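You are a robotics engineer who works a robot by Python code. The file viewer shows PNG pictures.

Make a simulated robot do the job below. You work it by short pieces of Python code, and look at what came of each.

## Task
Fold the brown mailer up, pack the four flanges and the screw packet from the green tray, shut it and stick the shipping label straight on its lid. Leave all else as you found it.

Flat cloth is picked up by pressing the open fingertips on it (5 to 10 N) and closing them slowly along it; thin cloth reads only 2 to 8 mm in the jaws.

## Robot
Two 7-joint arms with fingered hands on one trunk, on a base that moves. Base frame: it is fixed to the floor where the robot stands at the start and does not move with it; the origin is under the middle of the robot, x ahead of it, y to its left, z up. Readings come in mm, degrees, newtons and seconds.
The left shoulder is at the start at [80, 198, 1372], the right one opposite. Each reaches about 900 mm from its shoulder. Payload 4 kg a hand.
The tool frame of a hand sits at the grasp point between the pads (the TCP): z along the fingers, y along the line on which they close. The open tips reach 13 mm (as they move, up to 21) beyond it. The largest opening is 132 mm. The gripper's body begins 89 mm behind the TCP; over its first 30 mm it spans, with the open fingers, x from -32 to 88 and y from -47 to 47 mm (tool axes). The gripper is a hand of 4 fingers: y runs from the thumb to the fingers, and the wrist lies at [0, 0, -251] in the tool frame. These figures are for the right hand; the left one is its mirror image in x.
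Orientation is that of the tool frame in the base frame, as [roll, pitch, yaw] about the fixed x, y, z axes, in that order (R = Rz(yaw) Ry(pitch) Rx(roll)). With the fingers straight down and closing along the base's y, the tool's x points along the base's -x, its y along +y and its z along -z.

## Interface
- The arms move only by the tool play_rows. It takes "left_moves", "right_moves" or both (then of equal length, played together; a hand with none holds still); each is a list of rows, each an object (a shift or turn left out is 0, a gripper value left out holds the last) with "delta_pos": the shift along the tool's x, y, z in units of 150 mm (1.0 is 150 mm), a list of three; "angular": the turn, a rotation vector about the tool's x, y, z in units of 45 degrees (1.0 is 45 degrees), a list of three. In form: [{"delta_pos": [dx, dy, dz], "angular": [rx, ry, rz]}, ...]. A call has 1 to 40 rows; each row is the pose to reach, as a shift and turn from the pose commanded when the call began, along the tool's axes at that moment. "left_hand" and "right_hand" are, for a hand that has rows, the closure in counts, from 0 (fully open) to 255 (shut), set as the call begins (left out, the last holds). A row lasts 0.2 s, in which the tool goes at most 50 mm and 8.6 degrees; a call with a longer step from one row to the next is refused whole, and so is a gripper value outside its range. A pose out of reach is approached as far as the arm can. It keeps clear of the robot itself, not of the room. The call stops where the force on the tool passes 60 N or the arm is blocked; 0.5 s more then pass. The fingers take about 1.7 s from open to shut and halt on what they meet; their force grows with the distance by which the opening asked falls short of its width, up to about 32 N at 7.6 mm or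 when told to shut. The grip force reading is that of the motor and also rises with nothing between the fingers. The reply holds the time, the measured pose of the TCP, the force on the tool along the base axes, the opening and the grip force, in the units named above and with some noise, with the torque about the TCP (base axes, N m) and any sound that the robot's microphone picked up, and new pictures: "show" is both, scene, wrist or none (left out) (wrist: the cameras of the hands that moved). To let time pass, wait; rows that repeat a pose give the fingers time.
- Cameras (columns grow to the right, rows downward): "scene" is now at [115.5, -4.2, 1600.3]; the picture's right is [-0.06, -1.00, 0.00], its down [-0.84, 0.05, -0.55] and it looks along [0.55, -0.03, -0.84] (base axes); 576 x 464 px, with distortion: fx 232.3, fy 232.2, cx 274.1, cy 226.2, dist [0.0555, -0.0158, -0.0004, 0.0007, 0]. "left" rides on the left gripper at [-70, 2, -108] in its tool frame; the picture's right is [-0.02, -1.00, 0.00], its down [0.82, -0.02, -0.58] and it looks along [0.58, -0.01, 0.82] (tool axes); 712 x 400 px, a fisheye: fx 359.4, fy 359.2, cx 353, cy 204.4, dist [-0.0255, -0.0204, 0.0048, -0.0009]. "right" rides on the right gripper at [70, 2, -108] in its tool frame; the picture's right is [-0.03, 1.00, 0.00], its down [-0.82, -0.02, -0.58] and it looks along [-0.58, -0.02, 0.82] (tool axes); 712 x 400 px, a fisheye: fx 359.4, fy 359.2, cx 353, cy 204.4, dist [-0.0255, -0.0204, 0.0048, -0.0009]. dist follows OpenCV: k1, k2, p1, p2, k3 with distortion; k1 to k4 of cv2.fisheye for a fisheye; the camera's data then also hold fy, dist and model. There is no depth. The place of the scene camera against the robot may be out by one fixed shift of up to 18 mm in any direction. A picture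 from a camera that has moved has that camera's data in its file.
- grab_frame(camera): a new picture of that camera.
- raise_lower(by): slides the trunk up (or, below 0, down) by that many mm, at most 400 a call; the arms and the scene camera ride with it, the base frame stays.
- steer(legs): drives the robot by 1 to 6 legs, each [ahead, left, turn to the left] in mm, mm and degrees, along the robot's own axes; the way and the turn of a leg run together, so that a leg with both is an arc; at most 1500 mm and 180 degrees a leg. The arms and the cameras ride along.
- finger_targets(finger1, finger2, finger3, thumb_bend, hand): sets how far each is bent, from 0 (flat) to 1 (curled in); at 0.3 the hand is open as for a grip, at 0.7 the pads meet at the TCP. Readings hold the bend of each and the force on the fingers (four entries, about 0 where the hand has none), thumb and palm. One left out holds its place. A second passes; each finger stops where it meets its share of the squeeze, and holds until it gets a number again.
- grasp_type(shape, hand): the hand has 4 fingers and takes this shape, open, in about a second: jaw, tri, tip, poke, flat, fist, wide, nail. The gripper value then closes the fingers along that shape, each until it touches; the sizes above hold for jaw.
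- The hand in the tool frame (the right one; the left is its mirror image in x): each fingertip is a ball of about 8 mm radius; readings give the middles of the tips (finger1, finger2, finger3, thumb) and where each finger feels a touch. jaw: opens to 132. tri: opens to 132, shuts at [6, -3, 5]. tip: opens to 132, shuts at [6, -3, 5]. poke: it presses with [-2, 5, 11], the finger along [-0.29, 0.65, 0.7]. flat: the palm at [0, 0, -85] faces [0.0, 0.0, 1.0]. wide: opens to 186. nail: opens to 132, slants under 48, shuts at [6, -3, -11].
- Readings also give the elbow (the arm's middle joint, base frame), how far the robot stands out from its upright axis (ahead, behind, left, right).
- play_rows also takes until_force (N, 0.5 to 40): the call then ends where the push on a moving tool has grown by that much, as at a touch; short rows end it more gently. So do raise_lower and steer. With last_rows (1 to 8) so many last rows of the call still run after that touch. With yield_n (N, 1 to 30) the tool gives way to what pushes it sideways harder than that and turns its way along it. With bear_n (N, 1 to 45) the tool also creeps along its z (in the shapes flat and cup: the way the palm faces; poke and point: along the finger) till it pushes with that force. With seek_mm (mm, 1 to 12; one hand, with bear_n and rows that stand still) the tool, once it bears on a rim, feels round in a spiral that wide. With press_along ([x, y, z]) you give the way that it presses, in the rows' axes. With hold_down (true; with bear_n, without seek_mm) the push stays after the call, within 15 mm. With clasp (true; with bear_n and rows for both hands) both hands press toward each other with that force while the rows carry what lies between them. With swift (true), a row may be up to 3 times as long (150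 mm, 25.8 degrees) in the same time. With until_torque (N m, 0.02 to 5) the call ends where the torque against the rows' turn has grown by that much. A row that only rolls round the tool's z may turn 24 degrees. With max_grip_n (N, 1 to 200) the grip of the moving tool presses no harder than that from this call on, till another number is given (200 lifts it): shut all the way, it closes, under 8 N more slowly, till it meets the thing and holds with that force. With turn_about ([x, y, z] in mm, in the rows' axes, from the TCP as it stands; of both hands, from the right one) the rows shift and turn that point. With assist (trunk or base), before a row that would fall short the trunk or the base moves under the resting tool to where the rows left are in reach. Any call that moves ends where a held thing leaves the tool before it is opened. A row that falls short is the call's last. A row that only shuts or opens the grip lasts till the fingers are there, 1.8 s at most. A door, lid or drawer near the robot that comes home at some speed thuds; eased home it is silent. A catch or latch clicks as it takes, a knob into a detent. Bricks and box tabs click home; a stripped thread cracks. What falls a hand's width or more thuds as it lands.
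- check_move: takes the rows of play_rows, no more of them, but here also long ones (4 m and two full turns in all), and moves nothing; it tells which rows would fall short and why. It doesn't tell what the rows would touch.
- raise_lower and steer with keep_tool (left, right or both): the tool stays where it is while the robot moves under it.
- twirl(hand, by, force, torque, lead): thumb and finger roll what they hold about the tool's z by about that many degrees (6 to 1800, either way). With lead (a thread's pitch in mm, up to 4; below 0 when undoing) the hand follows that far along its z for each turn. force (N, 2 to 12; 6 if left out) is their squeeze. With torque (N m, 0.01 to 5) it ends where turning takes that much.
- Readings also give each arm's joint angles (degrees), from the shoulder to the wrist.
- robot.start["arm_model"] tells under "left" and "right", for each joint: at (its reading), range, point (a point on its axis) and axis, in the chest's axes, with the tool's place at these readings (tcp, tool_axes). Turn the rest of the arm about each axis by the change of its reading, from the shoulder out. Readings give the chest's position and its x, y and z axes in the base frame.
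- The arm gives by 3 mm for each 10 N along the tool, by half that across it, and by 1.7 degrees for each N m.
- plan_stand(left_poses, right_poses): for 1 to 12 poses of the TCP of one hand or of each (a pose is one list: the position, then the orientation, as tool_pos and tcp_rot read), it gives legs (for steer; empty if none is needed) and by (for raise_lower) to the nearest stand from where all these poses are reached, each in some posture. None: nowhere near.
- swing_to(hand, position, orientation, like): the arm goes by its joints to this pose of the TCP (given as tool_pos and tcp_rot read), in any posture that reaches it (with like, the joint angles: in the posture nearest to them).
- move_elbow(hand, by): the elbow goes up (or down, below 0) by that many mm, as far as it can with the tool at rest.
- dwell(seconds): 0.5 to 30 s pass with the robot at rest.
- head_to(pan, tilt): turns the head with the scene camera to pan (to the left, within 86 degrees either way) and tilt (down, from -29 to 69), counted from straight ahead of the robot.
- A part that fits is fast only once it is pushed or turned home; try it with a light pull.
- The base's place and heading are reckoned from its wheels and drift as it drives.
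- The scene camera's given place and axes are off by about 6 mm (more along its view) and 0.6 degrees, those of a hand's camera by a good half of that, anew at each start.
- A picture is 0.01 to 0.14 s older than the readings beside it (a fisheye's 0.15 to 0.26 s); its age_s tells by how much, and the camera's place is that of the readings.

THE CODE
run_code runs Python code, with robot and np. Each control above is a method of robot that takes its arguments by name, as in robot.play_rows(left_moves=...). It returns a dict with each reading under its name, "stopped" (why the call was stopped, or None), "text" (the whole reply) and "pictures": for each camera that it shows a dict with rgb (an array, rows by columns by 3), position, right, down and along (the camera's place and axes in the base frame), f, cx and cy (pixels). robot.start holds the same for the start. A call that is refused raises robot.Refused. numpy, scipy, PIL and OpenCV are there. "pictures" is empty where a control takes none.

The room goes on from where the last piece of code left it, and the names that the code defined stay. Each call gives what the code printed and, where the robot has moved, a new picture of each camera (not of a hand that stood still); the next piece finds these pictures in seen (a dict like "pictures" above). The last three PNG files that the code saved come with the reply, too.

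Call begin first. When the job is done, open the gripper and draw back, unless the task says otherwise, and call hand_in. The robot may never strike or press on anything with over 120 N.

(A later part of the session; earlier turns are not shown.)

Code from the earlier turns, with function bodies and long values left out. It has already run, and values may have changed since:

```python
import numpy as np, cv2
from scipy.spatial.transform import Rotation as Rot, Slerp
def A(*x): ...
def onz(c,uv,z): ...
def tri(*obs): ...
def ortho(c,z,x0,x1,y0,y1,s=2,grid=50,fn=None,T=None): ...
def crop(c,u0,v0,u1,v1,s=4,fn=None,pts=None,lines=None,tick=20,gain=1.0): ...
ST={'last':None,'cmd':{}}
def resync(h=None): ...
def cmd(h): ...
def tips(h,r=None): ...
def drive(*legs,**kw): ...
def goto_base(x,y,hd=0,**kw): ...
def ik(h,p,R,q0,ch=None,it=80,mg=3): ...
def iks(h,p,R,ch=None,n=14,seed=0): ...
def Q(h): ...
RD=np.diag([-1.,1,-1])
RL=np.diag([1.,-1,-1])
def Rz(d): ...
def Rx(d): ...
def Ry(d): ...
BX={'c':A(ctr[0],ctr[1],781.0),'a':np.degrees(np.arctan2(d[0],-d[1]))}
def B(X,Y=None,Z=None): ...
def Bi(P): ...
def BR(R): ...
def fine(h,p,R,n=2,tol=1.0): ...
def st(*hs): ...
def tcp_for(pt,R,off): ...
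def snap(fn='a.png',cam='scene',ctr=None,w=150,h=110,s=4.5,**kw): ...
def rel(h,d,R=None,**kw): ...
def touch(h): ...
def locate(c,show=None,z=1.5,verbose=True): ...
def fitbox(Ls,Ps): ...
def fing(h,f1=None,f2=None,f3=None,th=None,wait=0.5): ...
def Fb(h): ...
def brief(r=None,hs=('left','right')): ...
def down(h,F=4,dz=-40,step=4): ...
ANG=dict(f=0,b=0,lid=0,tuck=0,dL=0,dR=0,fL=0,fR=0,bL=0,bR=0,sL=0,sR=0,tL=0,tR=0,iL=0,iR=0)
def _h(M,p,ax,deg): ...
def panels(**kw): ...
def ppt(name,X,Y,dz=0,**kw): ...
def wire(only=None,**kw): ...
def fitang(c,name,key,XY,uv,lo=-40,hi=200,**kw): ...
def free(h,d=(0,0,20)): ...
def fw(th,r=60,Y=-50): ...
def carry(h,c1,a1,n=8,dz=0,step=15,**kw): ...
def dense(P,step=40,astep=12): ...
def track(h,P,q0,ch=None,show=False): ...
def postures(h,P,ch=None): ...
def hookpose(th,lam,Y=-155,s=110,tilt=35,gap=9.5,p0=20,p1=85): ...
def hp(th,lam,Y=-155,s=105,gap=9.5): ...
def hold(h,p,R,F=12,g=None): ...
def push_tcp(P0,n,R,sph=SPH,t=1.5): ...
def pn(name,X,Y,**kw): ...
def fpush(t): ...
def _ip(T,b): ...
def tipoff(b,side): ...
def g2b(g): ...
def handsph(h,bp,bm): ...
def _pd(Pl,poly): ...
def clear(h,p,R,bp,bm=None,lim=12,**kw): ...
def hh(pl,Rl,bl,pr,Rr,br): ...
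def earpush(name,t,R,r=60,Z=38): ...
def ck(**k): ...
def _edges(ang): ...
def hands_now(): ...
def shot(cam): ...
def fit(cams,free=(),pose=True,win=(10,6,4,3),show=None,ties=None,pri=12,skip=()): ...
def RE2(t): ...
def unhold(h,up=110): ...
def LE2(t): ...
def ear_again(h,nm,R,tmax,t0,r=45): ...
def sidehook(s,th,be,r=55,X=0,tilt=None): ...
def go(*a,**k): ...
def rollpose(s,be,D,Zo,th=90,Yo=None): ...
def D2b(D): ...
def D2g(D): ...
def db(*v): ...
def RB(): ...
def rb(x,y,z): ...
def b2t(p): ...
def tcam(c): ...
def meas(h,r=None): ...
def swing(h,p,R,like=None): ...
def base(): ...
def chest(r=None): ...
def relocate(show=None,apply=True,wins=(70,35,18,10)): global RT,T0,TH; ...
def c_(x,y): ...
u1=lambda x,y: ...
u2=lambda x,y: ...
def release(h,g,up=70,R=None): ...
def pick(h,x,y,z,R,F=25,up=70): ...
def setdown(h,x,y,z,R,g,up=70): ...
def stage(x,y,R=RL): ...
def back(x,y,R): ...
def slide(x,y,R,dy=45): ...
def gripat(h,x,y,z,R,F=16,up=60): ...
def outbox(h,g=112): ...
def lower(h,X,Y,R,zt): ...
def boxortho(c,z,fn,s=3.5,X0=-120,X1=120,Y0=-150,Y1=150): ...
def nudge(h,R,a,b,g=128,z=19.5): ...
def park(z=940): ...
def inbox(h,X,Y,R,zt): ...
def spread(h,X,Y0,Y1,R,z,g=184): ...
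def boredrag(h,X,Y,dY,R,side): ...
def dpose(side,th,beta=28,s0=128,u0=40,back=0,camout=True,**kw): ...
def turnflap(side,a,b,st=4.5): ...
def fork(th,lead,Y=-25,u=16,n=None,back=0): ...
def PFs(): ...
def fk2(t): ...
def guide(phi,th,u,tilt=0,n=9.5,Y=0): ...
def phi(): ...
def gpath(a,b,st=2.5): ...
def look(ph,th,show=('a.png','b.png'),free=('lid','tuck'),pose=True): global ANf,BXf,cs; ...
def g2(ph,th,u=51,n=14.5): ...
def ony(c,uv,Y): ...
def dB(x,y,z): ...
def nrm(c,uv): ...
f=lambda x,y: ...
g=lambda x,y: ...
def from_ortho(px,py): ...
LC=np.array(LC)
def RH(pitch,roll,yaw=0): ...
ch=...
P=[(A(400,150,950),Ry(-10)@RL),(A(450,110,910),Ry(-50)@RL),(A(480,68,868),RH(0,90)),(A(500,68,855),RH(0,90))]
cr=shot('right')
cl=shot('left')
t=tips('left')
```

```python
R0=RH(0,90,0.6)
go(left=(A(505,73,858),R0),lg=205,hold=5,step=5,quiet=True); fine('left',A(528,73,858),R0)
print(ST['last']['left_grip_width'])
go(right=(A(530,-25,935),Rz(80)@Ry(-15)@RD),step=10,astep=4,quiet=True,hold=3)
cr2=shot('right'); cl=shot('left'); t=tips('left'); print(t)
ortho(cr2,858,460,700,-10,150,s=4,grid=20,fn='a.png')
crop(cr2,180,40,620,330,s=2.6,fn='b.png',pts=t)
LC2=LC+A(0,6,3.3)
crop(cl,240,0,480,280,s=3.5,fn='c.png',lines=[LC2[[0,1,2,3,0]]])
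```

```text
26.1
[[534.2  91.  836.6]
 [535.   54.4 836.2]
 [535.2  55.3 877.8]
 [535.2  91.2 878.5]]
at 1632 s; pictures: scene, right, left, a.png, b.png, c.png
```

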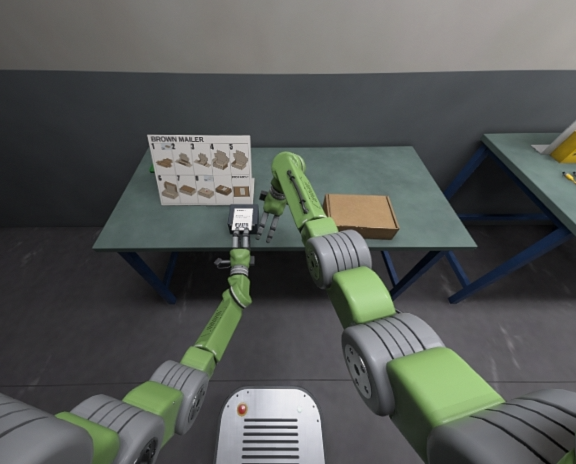

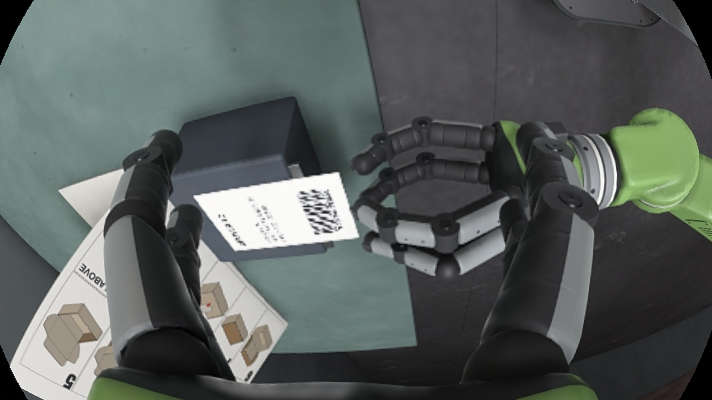

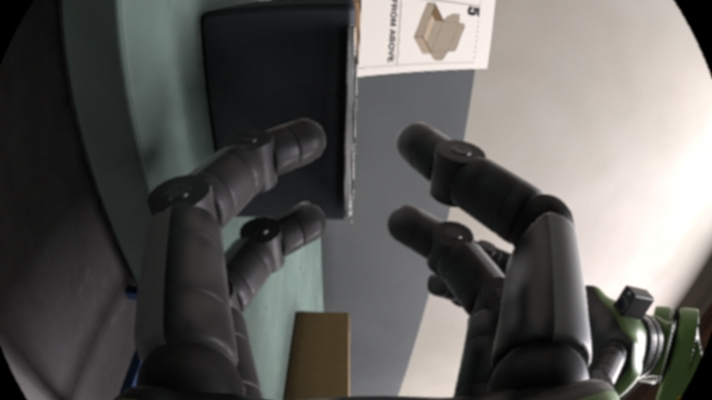

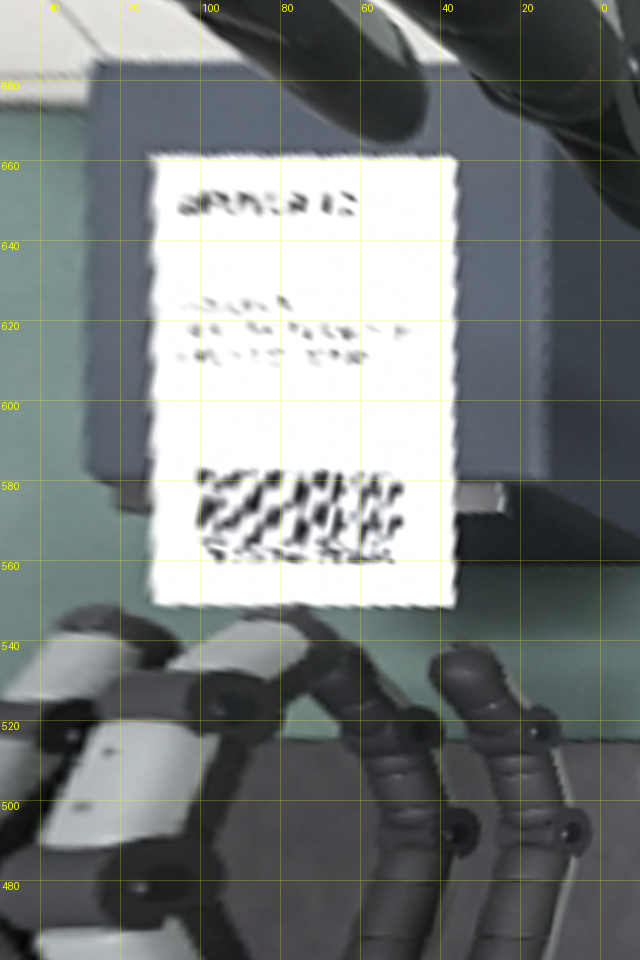

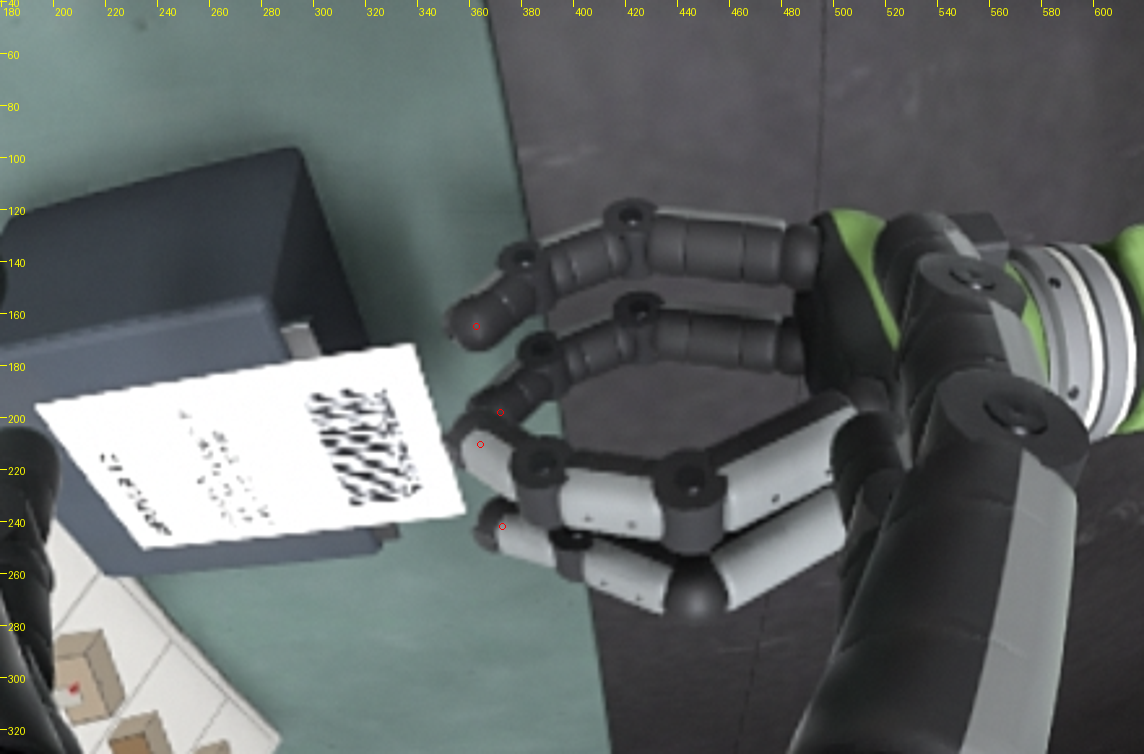

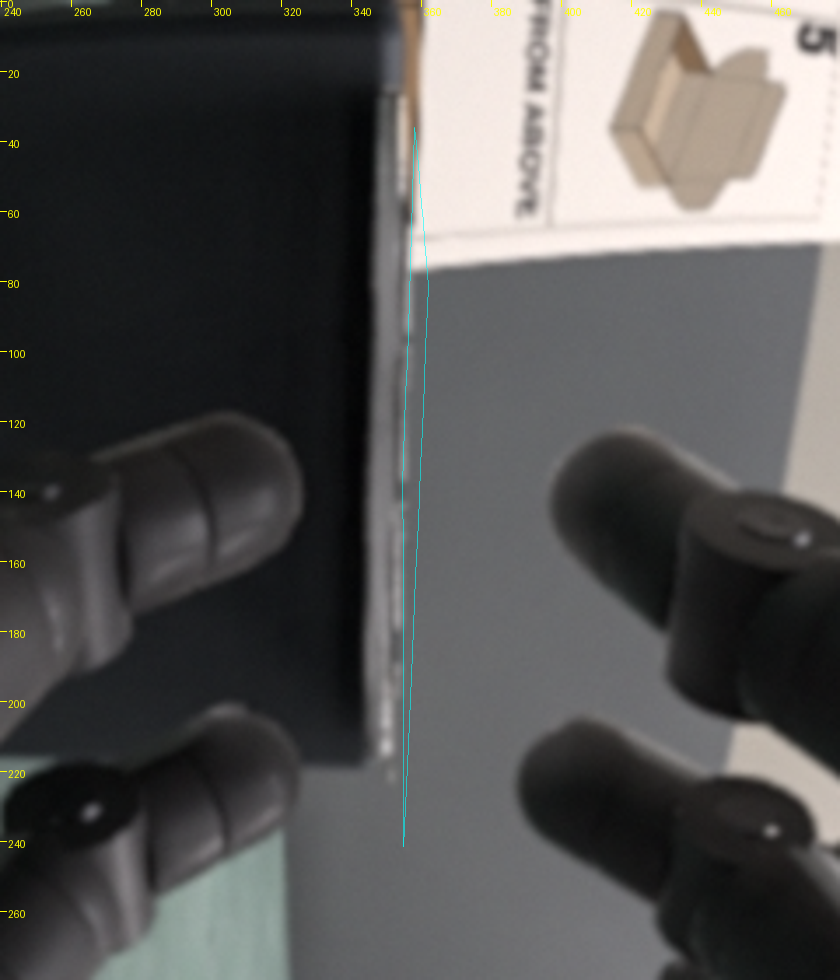

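```python
R0=RH(0,90,0)
go(left=(A(540,74,855.8),R0),step=3,quiet=True,hold=1); fine('left',A(545,74,855.8),R0,tol=0.7)
p,R=cmd('left'); r=go(left=(p+A(7.5,0,0),R),step=2,until_force=2,quiet=True,pre=False); print(meas('left')[0],r['stopped'])
go(left=(None,None),lg=232,hold=4,quiet=True,pre=False); print(tips('left'))
cl=shot('left'); crop(cl,280,60,440,280,s=4,fn='c.png')
cr2=shot('right'); crop(cr2,180,90,520,300,s=3.3,fn='b.png',pts=tips('left'))
```

```text
[552.5  73.5 856.2] None
[[559.   92.  843.7]
 [558.4  54.9 842.3]
 [557.   55.  871.3]
 [557.3  92.7 870.8]]
at 1638 s; pictures: scene, left, c.png, b.png
```

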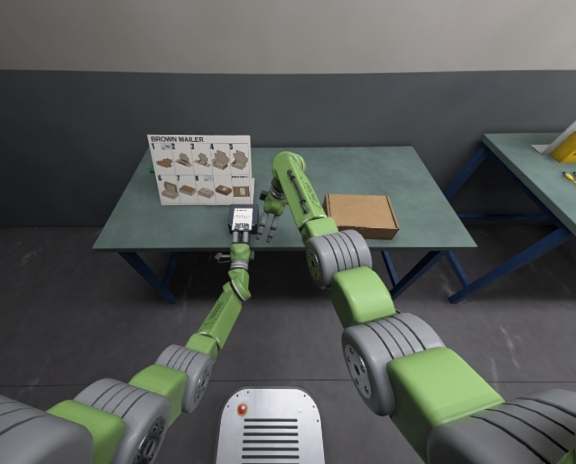

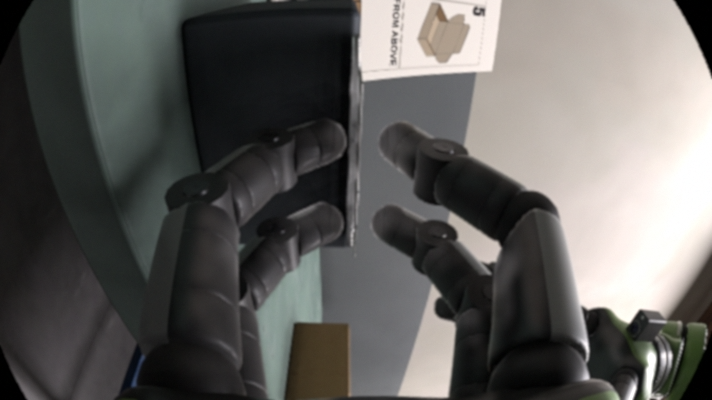

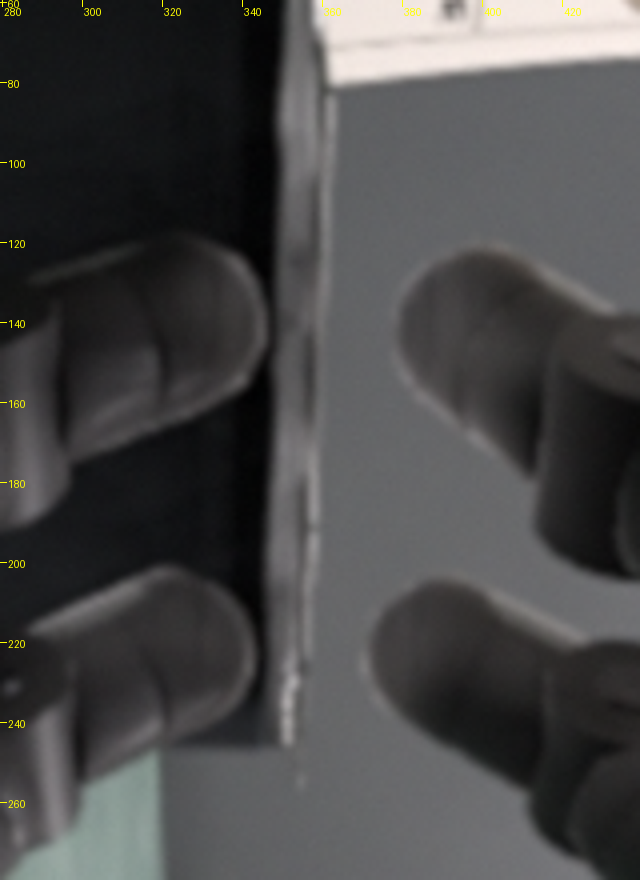

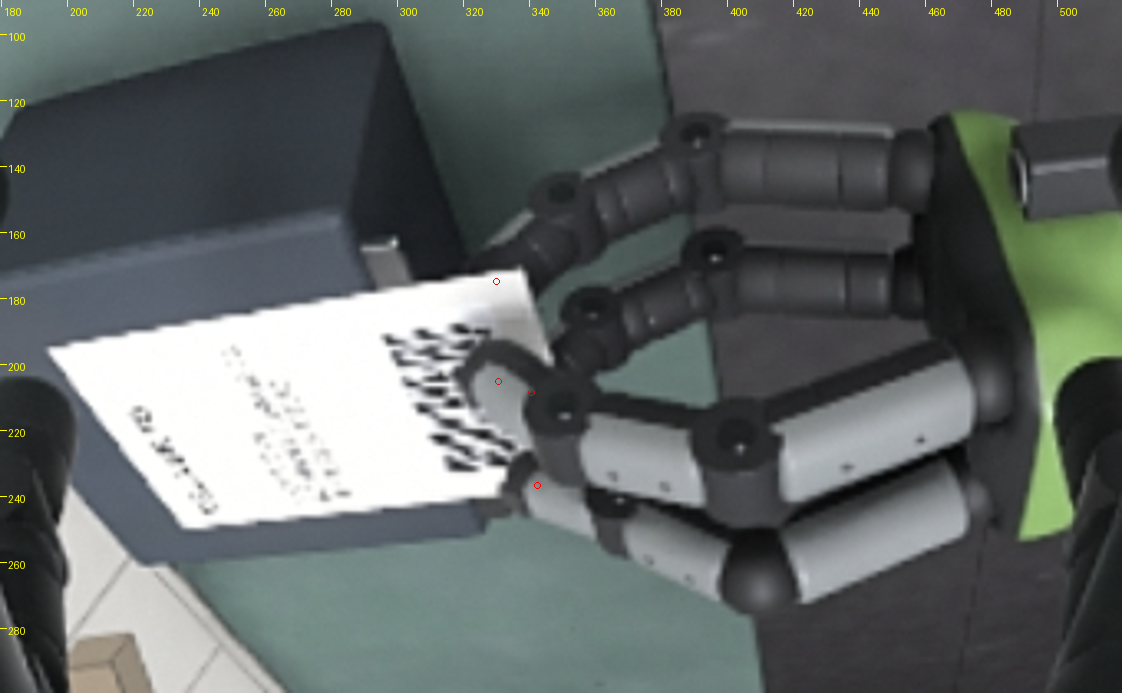

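```python
r=go(left=(None,None),lg=255,hold=6,max_grip_n=15,pre=False); print(r['left_fingertips'],r.get('left_touch'))
p,R=cmd('left')
r=go(left=(p+A(-4,0,3),R),step=1,hold=2,pre=False,resume=False)
r=go(left=(p+A(-12,0,8),R),step=1.5,hold=2,pre=False,resume=False)
cl=shot('left'); crop(cl,240,0,480,290,s=3.2,fn='c.png')
cr2=shot('right'); crop(cr2,160,80,520,300,s=3.2,fn='b.png')
```

```text
TEXT: stops so far: 8
  L p [552.5  73.3 856.4] box [-120.3  471.9   75.4] F [ 0.1 -0.2  0.1] w 0.0 ff [13.9, 12.6, 12.8, 0.0, 13.8, 0.1]
[[-18.2, 5.3, 5.1], [18.1, 6.0, 3.7], [18.2, -4.4, 4.4], [-18.9, -4.8, 3.9]] [[-18.8, 0.2, 5.9], [19.1, 1.3, 3.9], [18.0, 0.5, 3.9], [-19.0, -0.3, 4.3]]
  TEXT: stops so far: 8
  L p [549.2  73.7 857.2] box [-123.6  472.2   76.2] F [-0.1 -0.2 -0.2] w 0.0 ff [14.0, 12.6, 12.7, 0.0, 13.7, 0.1]
  TEXT: stops so far: 8
  L p [542.   74.8 864.1] box [-130.9  472.9   83.1] F [-0.2 -0.2 -0.3] w 0.0 ff [13.9, 12.7, 12.9, 0.0, 13.8, 0.0]
at 1643 s; pictures: scene, left, c.png, b.png
```

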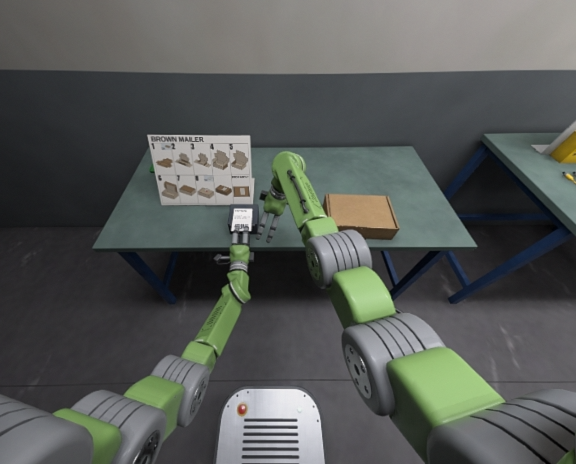

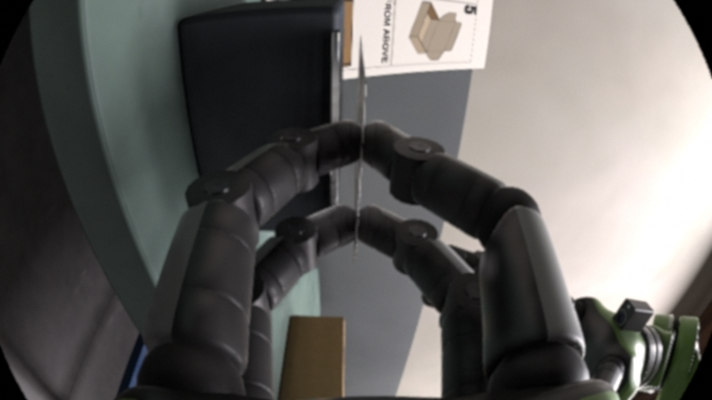

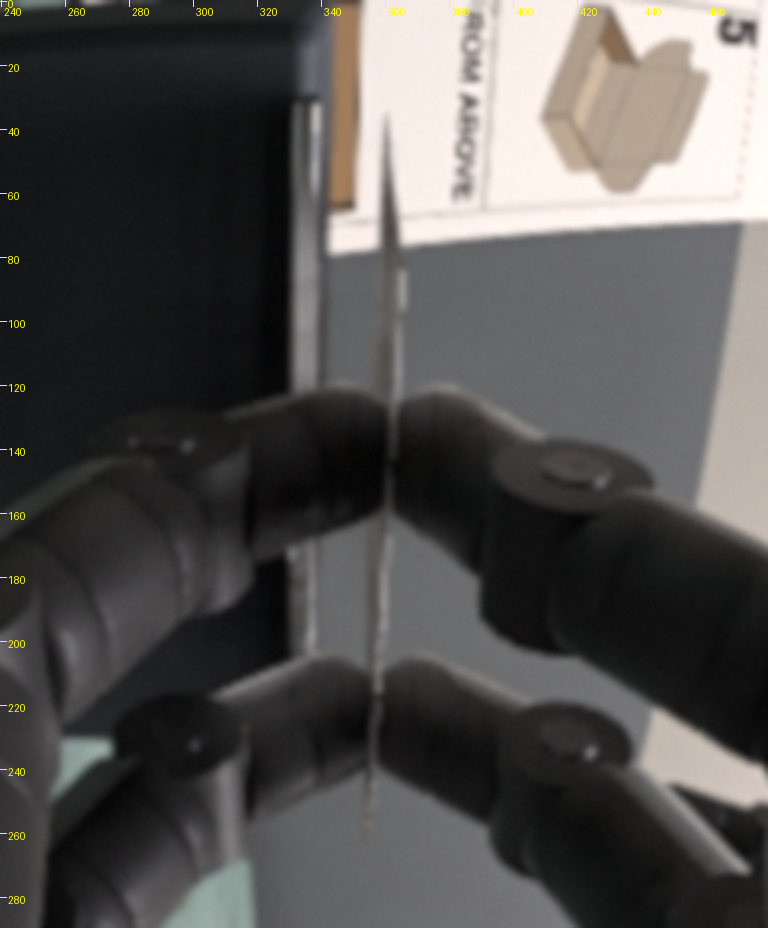

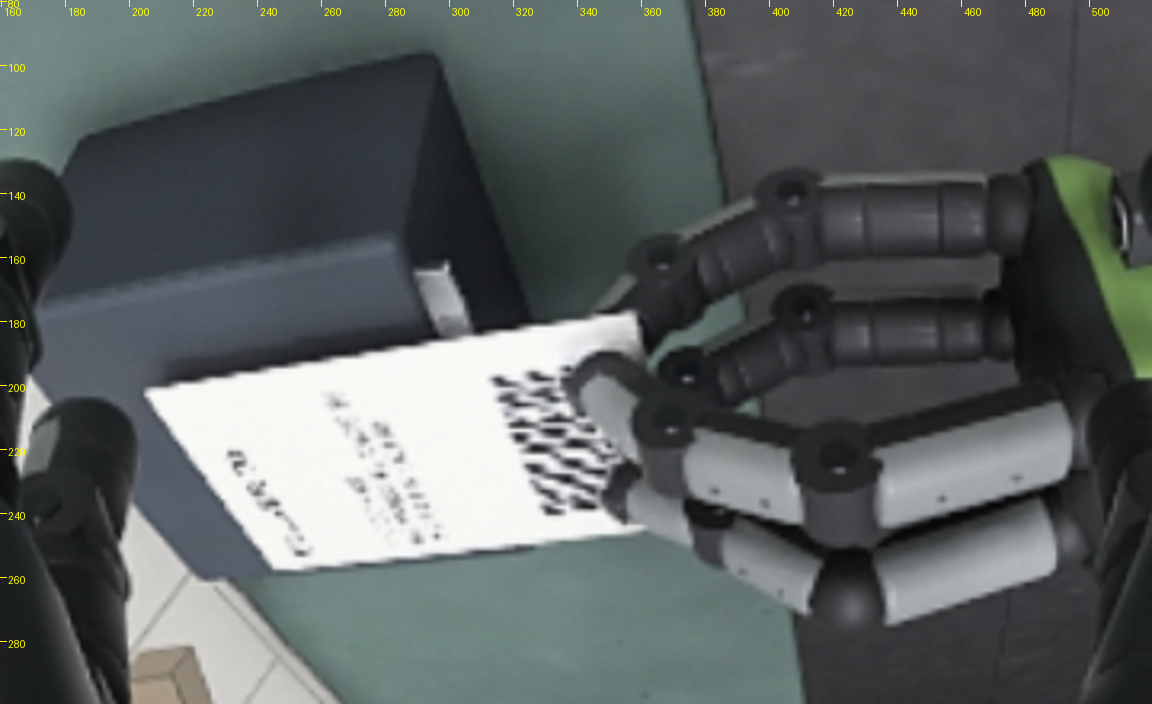

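```python
go(right=(A(480,-150,985),Rz(30)@Ry(-20)@RD),step=15,astep=5,quiet=True)
go(left=[(A(530,74,890),R0),(A(490,50,960),RH(10,90)),(A(465,-10,985),RH(20,90))],right=[(None,None),(A(460,-200,990),Rz(15)@Ry(-20)@RD),(A(440,-230,990),Ry(-20)@RD)],step=12,astep=3,quiet=True,resume=False)
print(Q('left'),Q('right'))
goto_base(-135,-410,0); goto_base(-30,-410,-3.5); relocate()
ANG.update(f=90,b=90,lid=90)
fit([shot('scene')],free=(),show=['a.png']); print(base(),Bi(meas('left')[0]),Bi(meas('right')[0]))
```

```text
[ -32.   -42.5   84.1   45.6  -49.1  -41.9 -102.8] [  -0.5  -20.3   83.3   49.3   36.9 -112.4  -53.3]
base [-135.  -401.6   -0.9] None
base [ -28.1 -412.5   -3.2] None
relocate [ 4.1  3.7 -0. ] n 140 med 1.2
 base [ -32.2 -416.2   -3.2]
fit [ 640.  -408.3] -4.68 {} n 182 med 0.55
[ -32.2 -416.2   -3.2] [-74.9 -17.6 203.8] [ -92.8 -238.6  208. ]
at 1654 s; pictures: scene, right, left, a.png
```

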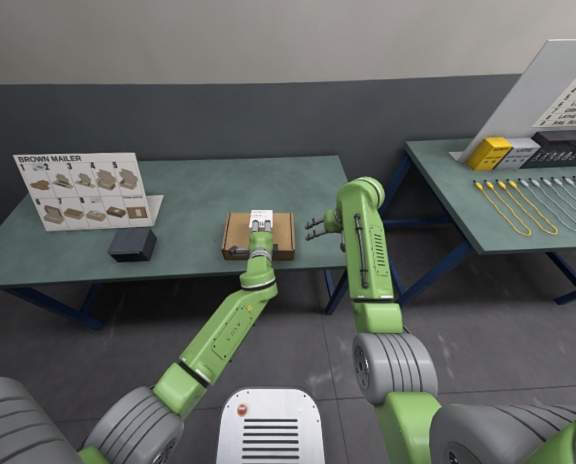

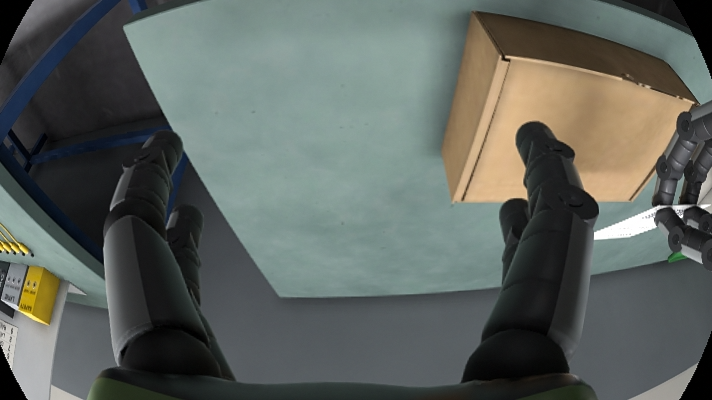

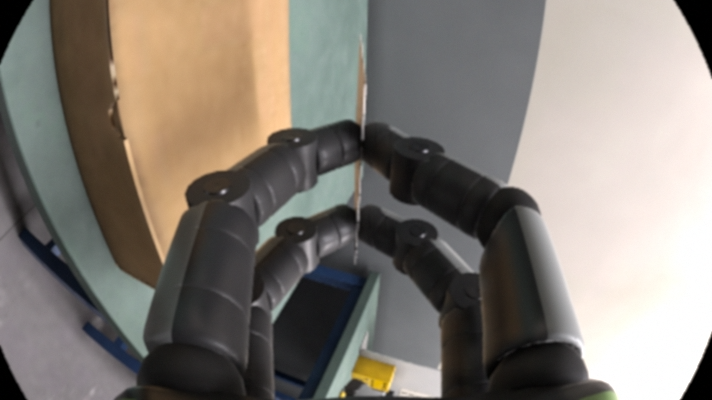

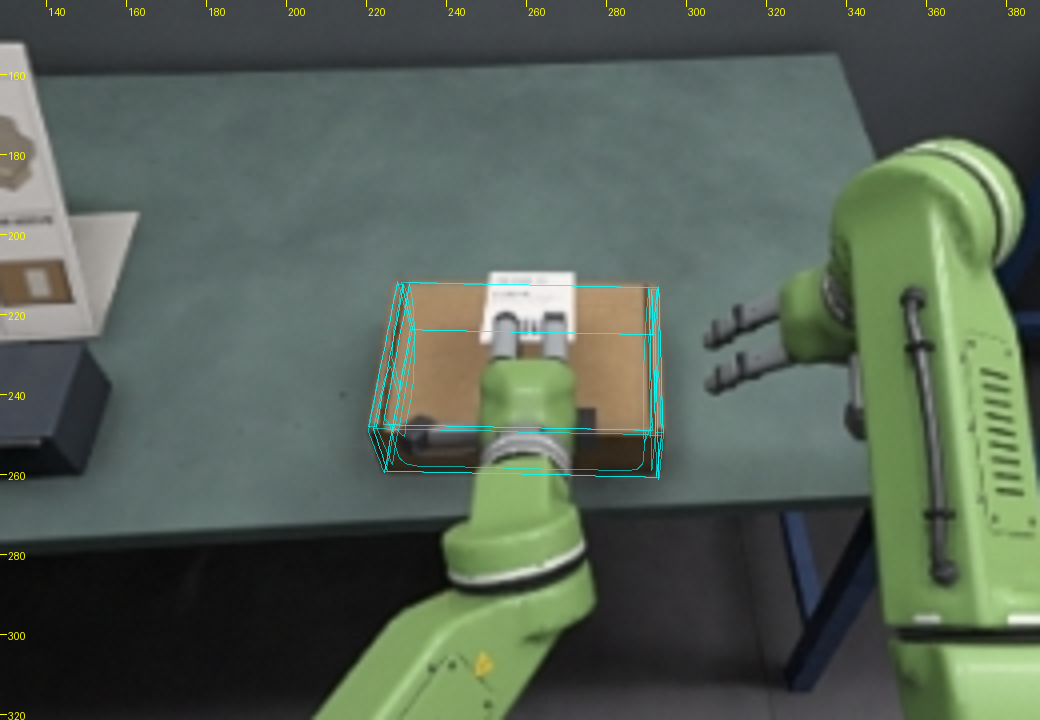

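```python
fit([shot('right'),shot('scene')],free=(),win=(10,6,4,3))
AL=19.; YL=-19.6
def hold_pose(al=AL,dz=0,dx=0,dy=0,dyaw=0):
    a=np.radians(al); R=BR(RH(al,90,dyaw)); far=B(57+dx,YL+dy,80+dz); return far-R[:,2]*108.5,R
print(clear('left',*hold_pose(),0.70,lim=25))
go(left=hold_pose(dz=18),step=10,astep=3,quiet=True,resume=False,hold=1); print(Q('left'))
drive([35,0,0],keep_tool='left'); print(Q('left'))
Ro=BR(Ry(-18)@RD)
for p in (B(75,-25,150),B(62,-20,97)): print(hh(*meas('left'),(0.7,0.7),p,Ro,(0.3,0.3)),hh(*hold_pose(),(0.6,0.6),p,Ro,(0.6,0.6)))
print(ck(right=[(B(20,-190,190),Ro),(B(75,-25,150),Ro),(B(62,-20,97),Ro)]))
```

```text
fit [ 641.8 -406.2] -3.36 {} n 417 med 0.77
{'f': (9, 'f+m'), 'lid': (9, 'f+m'), 'tuck': (9, 'f+m')}
[-28.8 -26.4  65.4  40.  -62.2 -33.2 -93.4]
base [  -4.3 -414.3   -3.2] None
[-31.8 -34.3  67.8  45.8 -62.2 -36.5 -90.9]
(49, 'f-m', 'cam') (56, 'f-m', 'cam')
(6, 'f-m', 'cam') (9, 'f-m', 'cam')
['every row is in reach']
True
at 1659 s; pictures: scene, right, left
```

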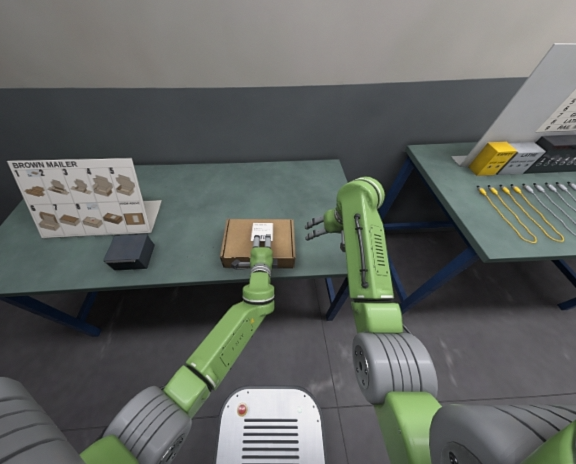

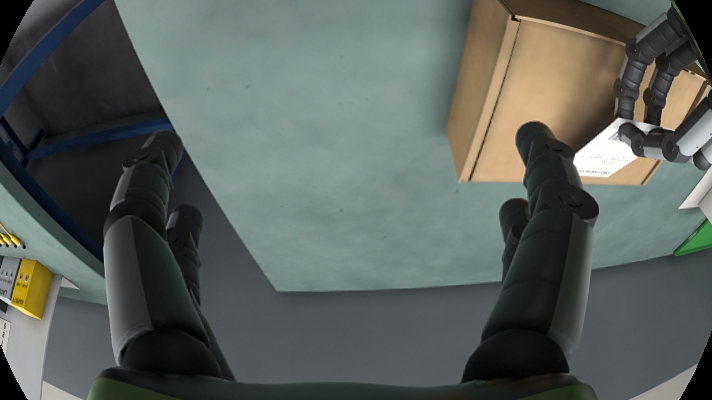

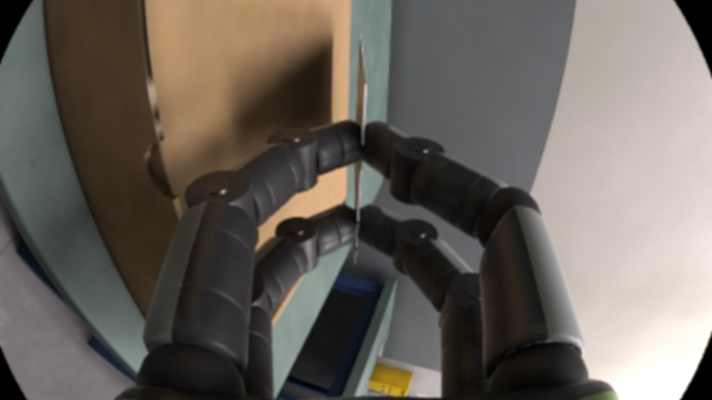

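```python
Ro=BR(Ry(-18)@Rz(90)@RD)
print(hh(*hold_pose(),(0.6,0.6),B(54,-20,99),Ro,(0.69,0.69)),hh(*meas('left'),(0.7,0.7),B(62,-55,175),Ro,(0.3,0.3)))
P=[(B(20,-190,200),BR(Ry(-18)@Rz(45)@RD)),(B(66,-60,190),Ro)]
print(ck(right=P+[(B(54,-20,99),Ro)]))
go(right=P,step=15,astep=5,quiet=True,hold=3); print(Q('right'))
cr=shot('right'); fit([cr],free=(),win=(6,4,3),skip=('dL','dR','tuck','fL','fR','bL','bR','iL','iR'))
def labpts(p,R,o=(0,0)): return np.array([p+R@A(x+o[0],0,z+o[1]) for x,z in ((-38,-5.5),(38,-5.5),(38,108.5),(-38,108.5),(-38,-5.5))])
crop(cr,120,20,600,330,s=2.5,fn='b.png',lines=[labpts(*meas('left'))]+wire(only=['lid','tL','tR']))
```

```text
(22, 'f-tip', 'f+p') (19, 'f-tip', 'f+tip')
['every row is in reach']
True
[ -18.5   35.5   38.1   25.7   24.4  -98.8 -131.1]
fit [ 645.2 -406.6] -3.54 {} n 77 med 0.29
at 1664 s; pictures: scene, right, b.png
```

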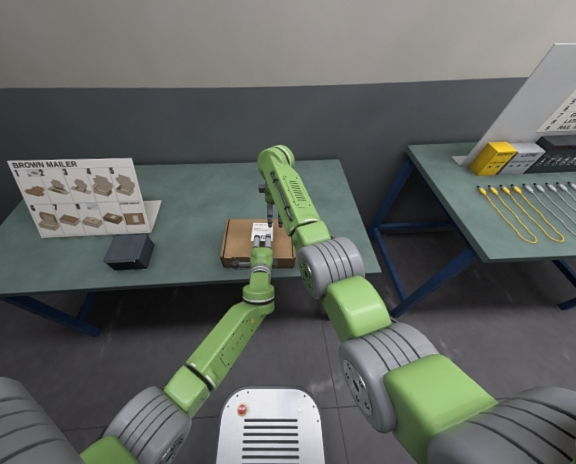

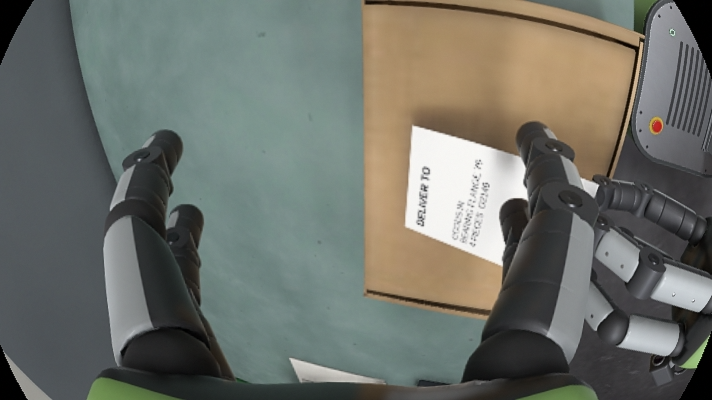

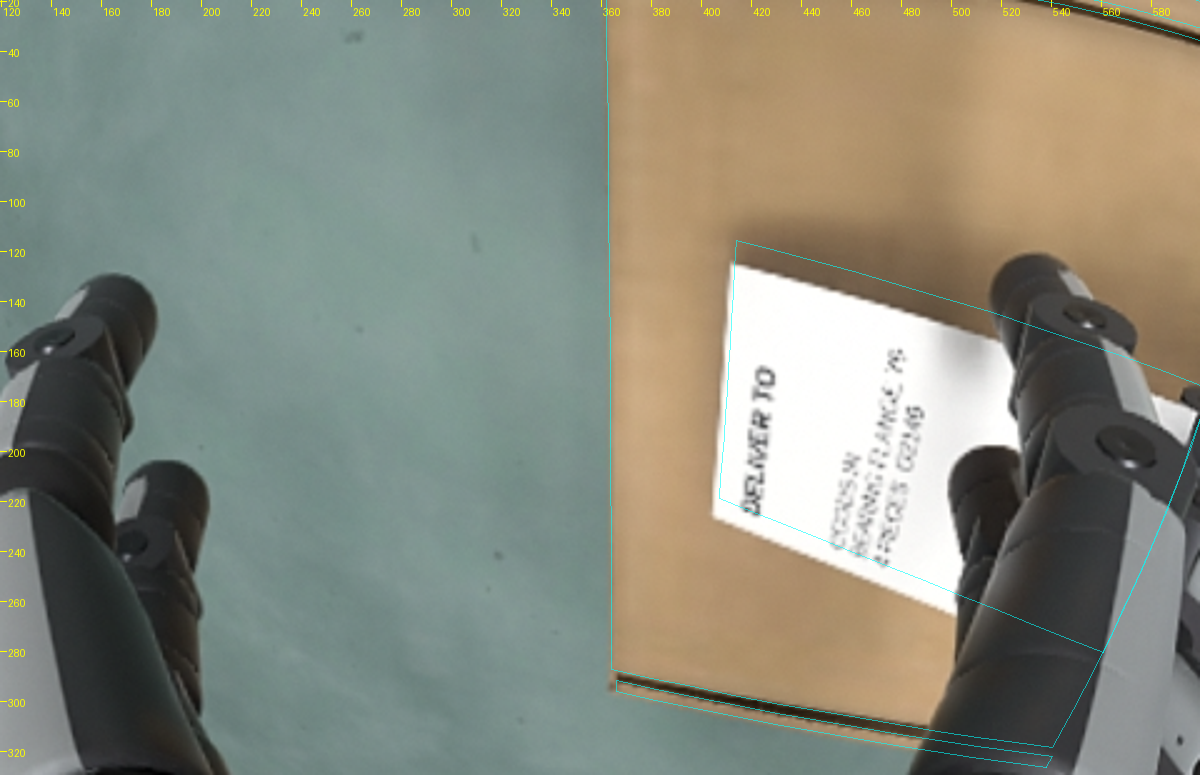

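```python
cA=cr
go(right=(B(55,15,215),Ro),step=12,quiet=True,hold=3)
cB=shot('right')
crop(cA,340,100,620,320,s=4,fn='a.png'); crop(cB,320,0,660,260,s=3.5,fn='b.png',lines=[labpts(*meas('left'))]+wire(only=['lid','tL','tR']))
print(Bi(meas('left')[0]),np.degrees(Rot.from_matrix(Rz(-BX['a'])@meas('left')[1]@RH(AL,90).T).as_rotvec()))
```

```text
[-51.5 -18.3 132.2] [ 0.  -0.2  0.2]
at 1666 s; pictures: scene, right, a.png, b.png
```

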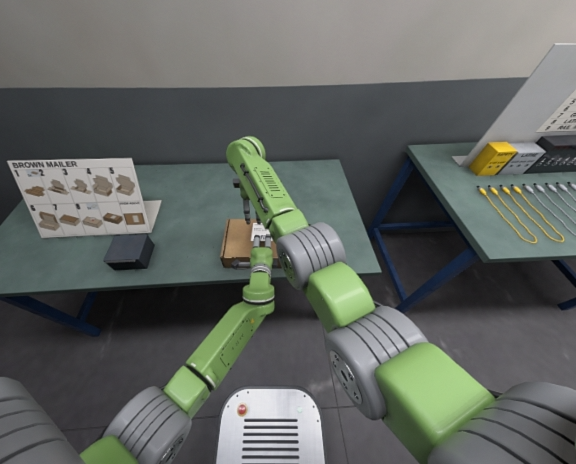

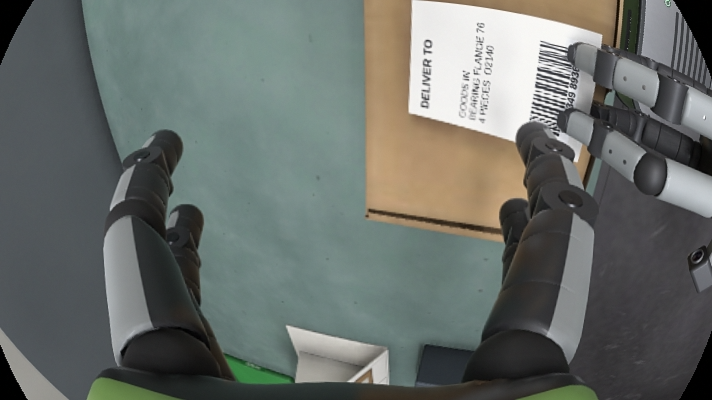

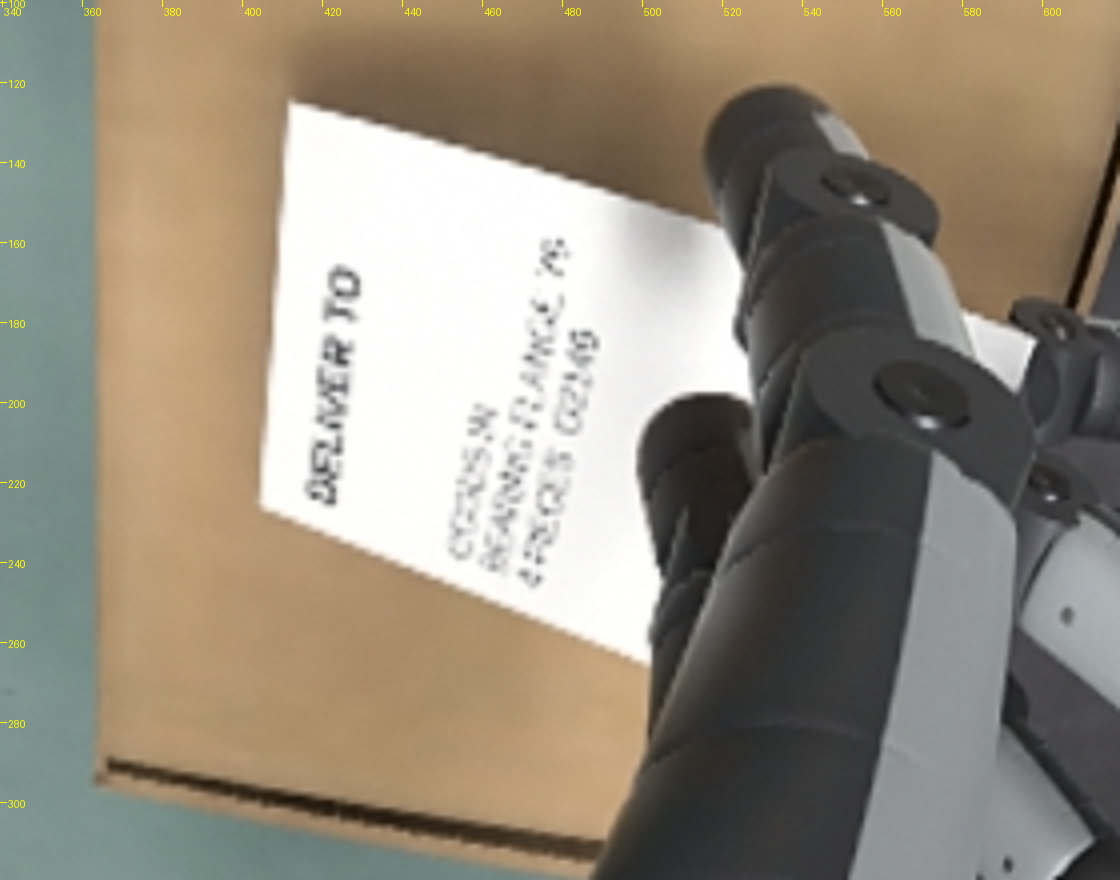

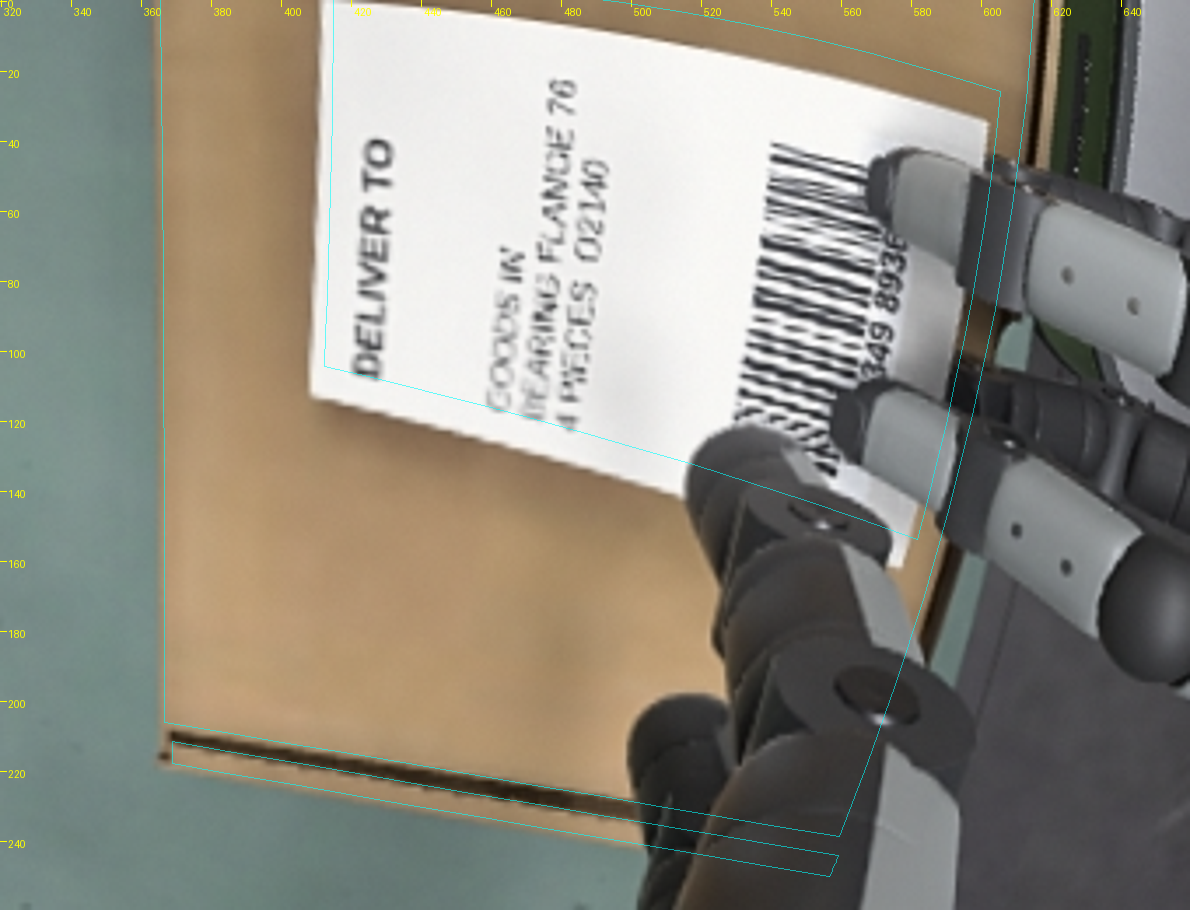

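```python
fa=lambda x,y:(340+x/4-0.4,100+y/4-0.4); fb=lambda x,y:(320+x/3.5-0.35,y/3.5-0.35)
fl,e=tri((cA,fa(260,506)),(cB,fb(310,397))); print('far left',Bi(fl),e)
nr,e=tri((cA,fa(1036,338)),(cB,fb(989,122))); print('near right',Bi(nr),e)
bl,e=tri((cA,fa(96,785)),(cB,fb(158,767))); print('box back left',Bi(bl),e)
zf=Bi(fl)[2]; zn=Bi(nr)[2]
fr=onz(cA,fa(289,100),fl[2]); nl=onz(cB,fb(902,567),nr[2]); print('far right',Bi(fr),'near left',Bi(nl))
Lb=Bi(np.array([nr,nl,fl,fr])); d=(Lb[2]+Lb[3]-Lb[0]-Lb[1])/2
print('yaw long',np.degrees(np.arctan2(d[1],d[0])),'pitch',np.degrees(np.arctan2(-d[2],d[0])),'len',np.linalg.norm(d),'far edge yaw',np.degrees(np.arctan2(-(Lb[2]-Lb[3])[0],(Lb[2]-Lb[3])[1])),'far mid',(Lb[2]+Lb[3])/2)
boxortho(cA,80.5,'a.png',s=3.5)
```

```text
far left [53.  26.9 96.9] [0.7, 0.7]
near right [-55.4 -50.9 133.8] [0.2, 0.2]
box back left [ 90.2 140.   75. ] [0.6, 0.6]
far right [ 52.4 -50.3  96.9] near left [-55.7  25.3 133.8]
yaw long 0.5619500133767973 pitch 18.80670900811037 len 114.32008865225649 far edge yaw -0.4723151485176845 far mid [ 52.7 -11.7  96.9]
at 1666 s; pictures: a.png
```

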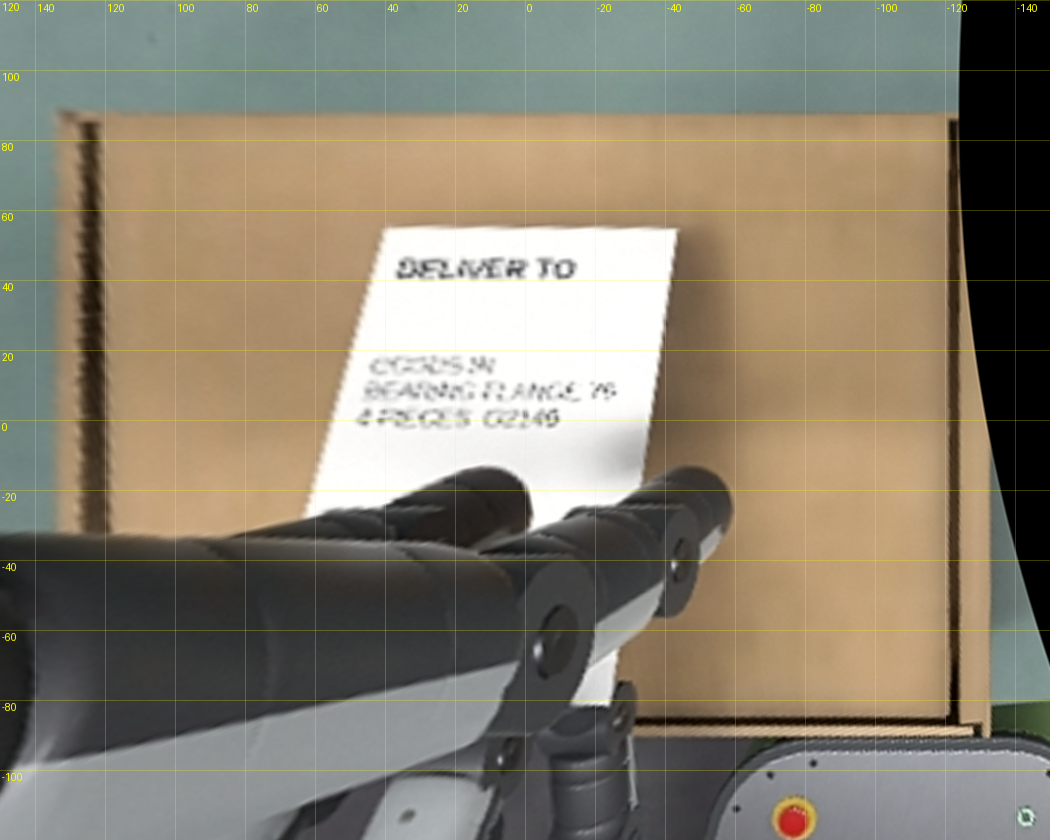

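```python
resync('left'); p,R=meas('left'); tgt=p+dB(5.3,-7.3,-12)
go(left=(tgt,R),step=3,quiet=True,resume=False,hold=2,pre=False); fine('left',tgt,R,tol=0.6); print(Bi(meas('left')[0]),Fb('left'))
cB=shot('right')
go(right=(B(66,-60,190),Ro),step=12,quiet=True,hold=3); cA=shot('right'); cl=shot('left')
crop(cA,340,80,620,300,s=4,fn='a.png'); boxortho(cB,85,'b.png',s=3.5); crop(cl,240,0,480,200,s=4,fn='c.png')
```

```text
[-44.7 -24.6 120.2] [-0.4 -1.3  0.4]
at 1671 s; pictures: scene, right, left, a.png, b.png, c.png
```

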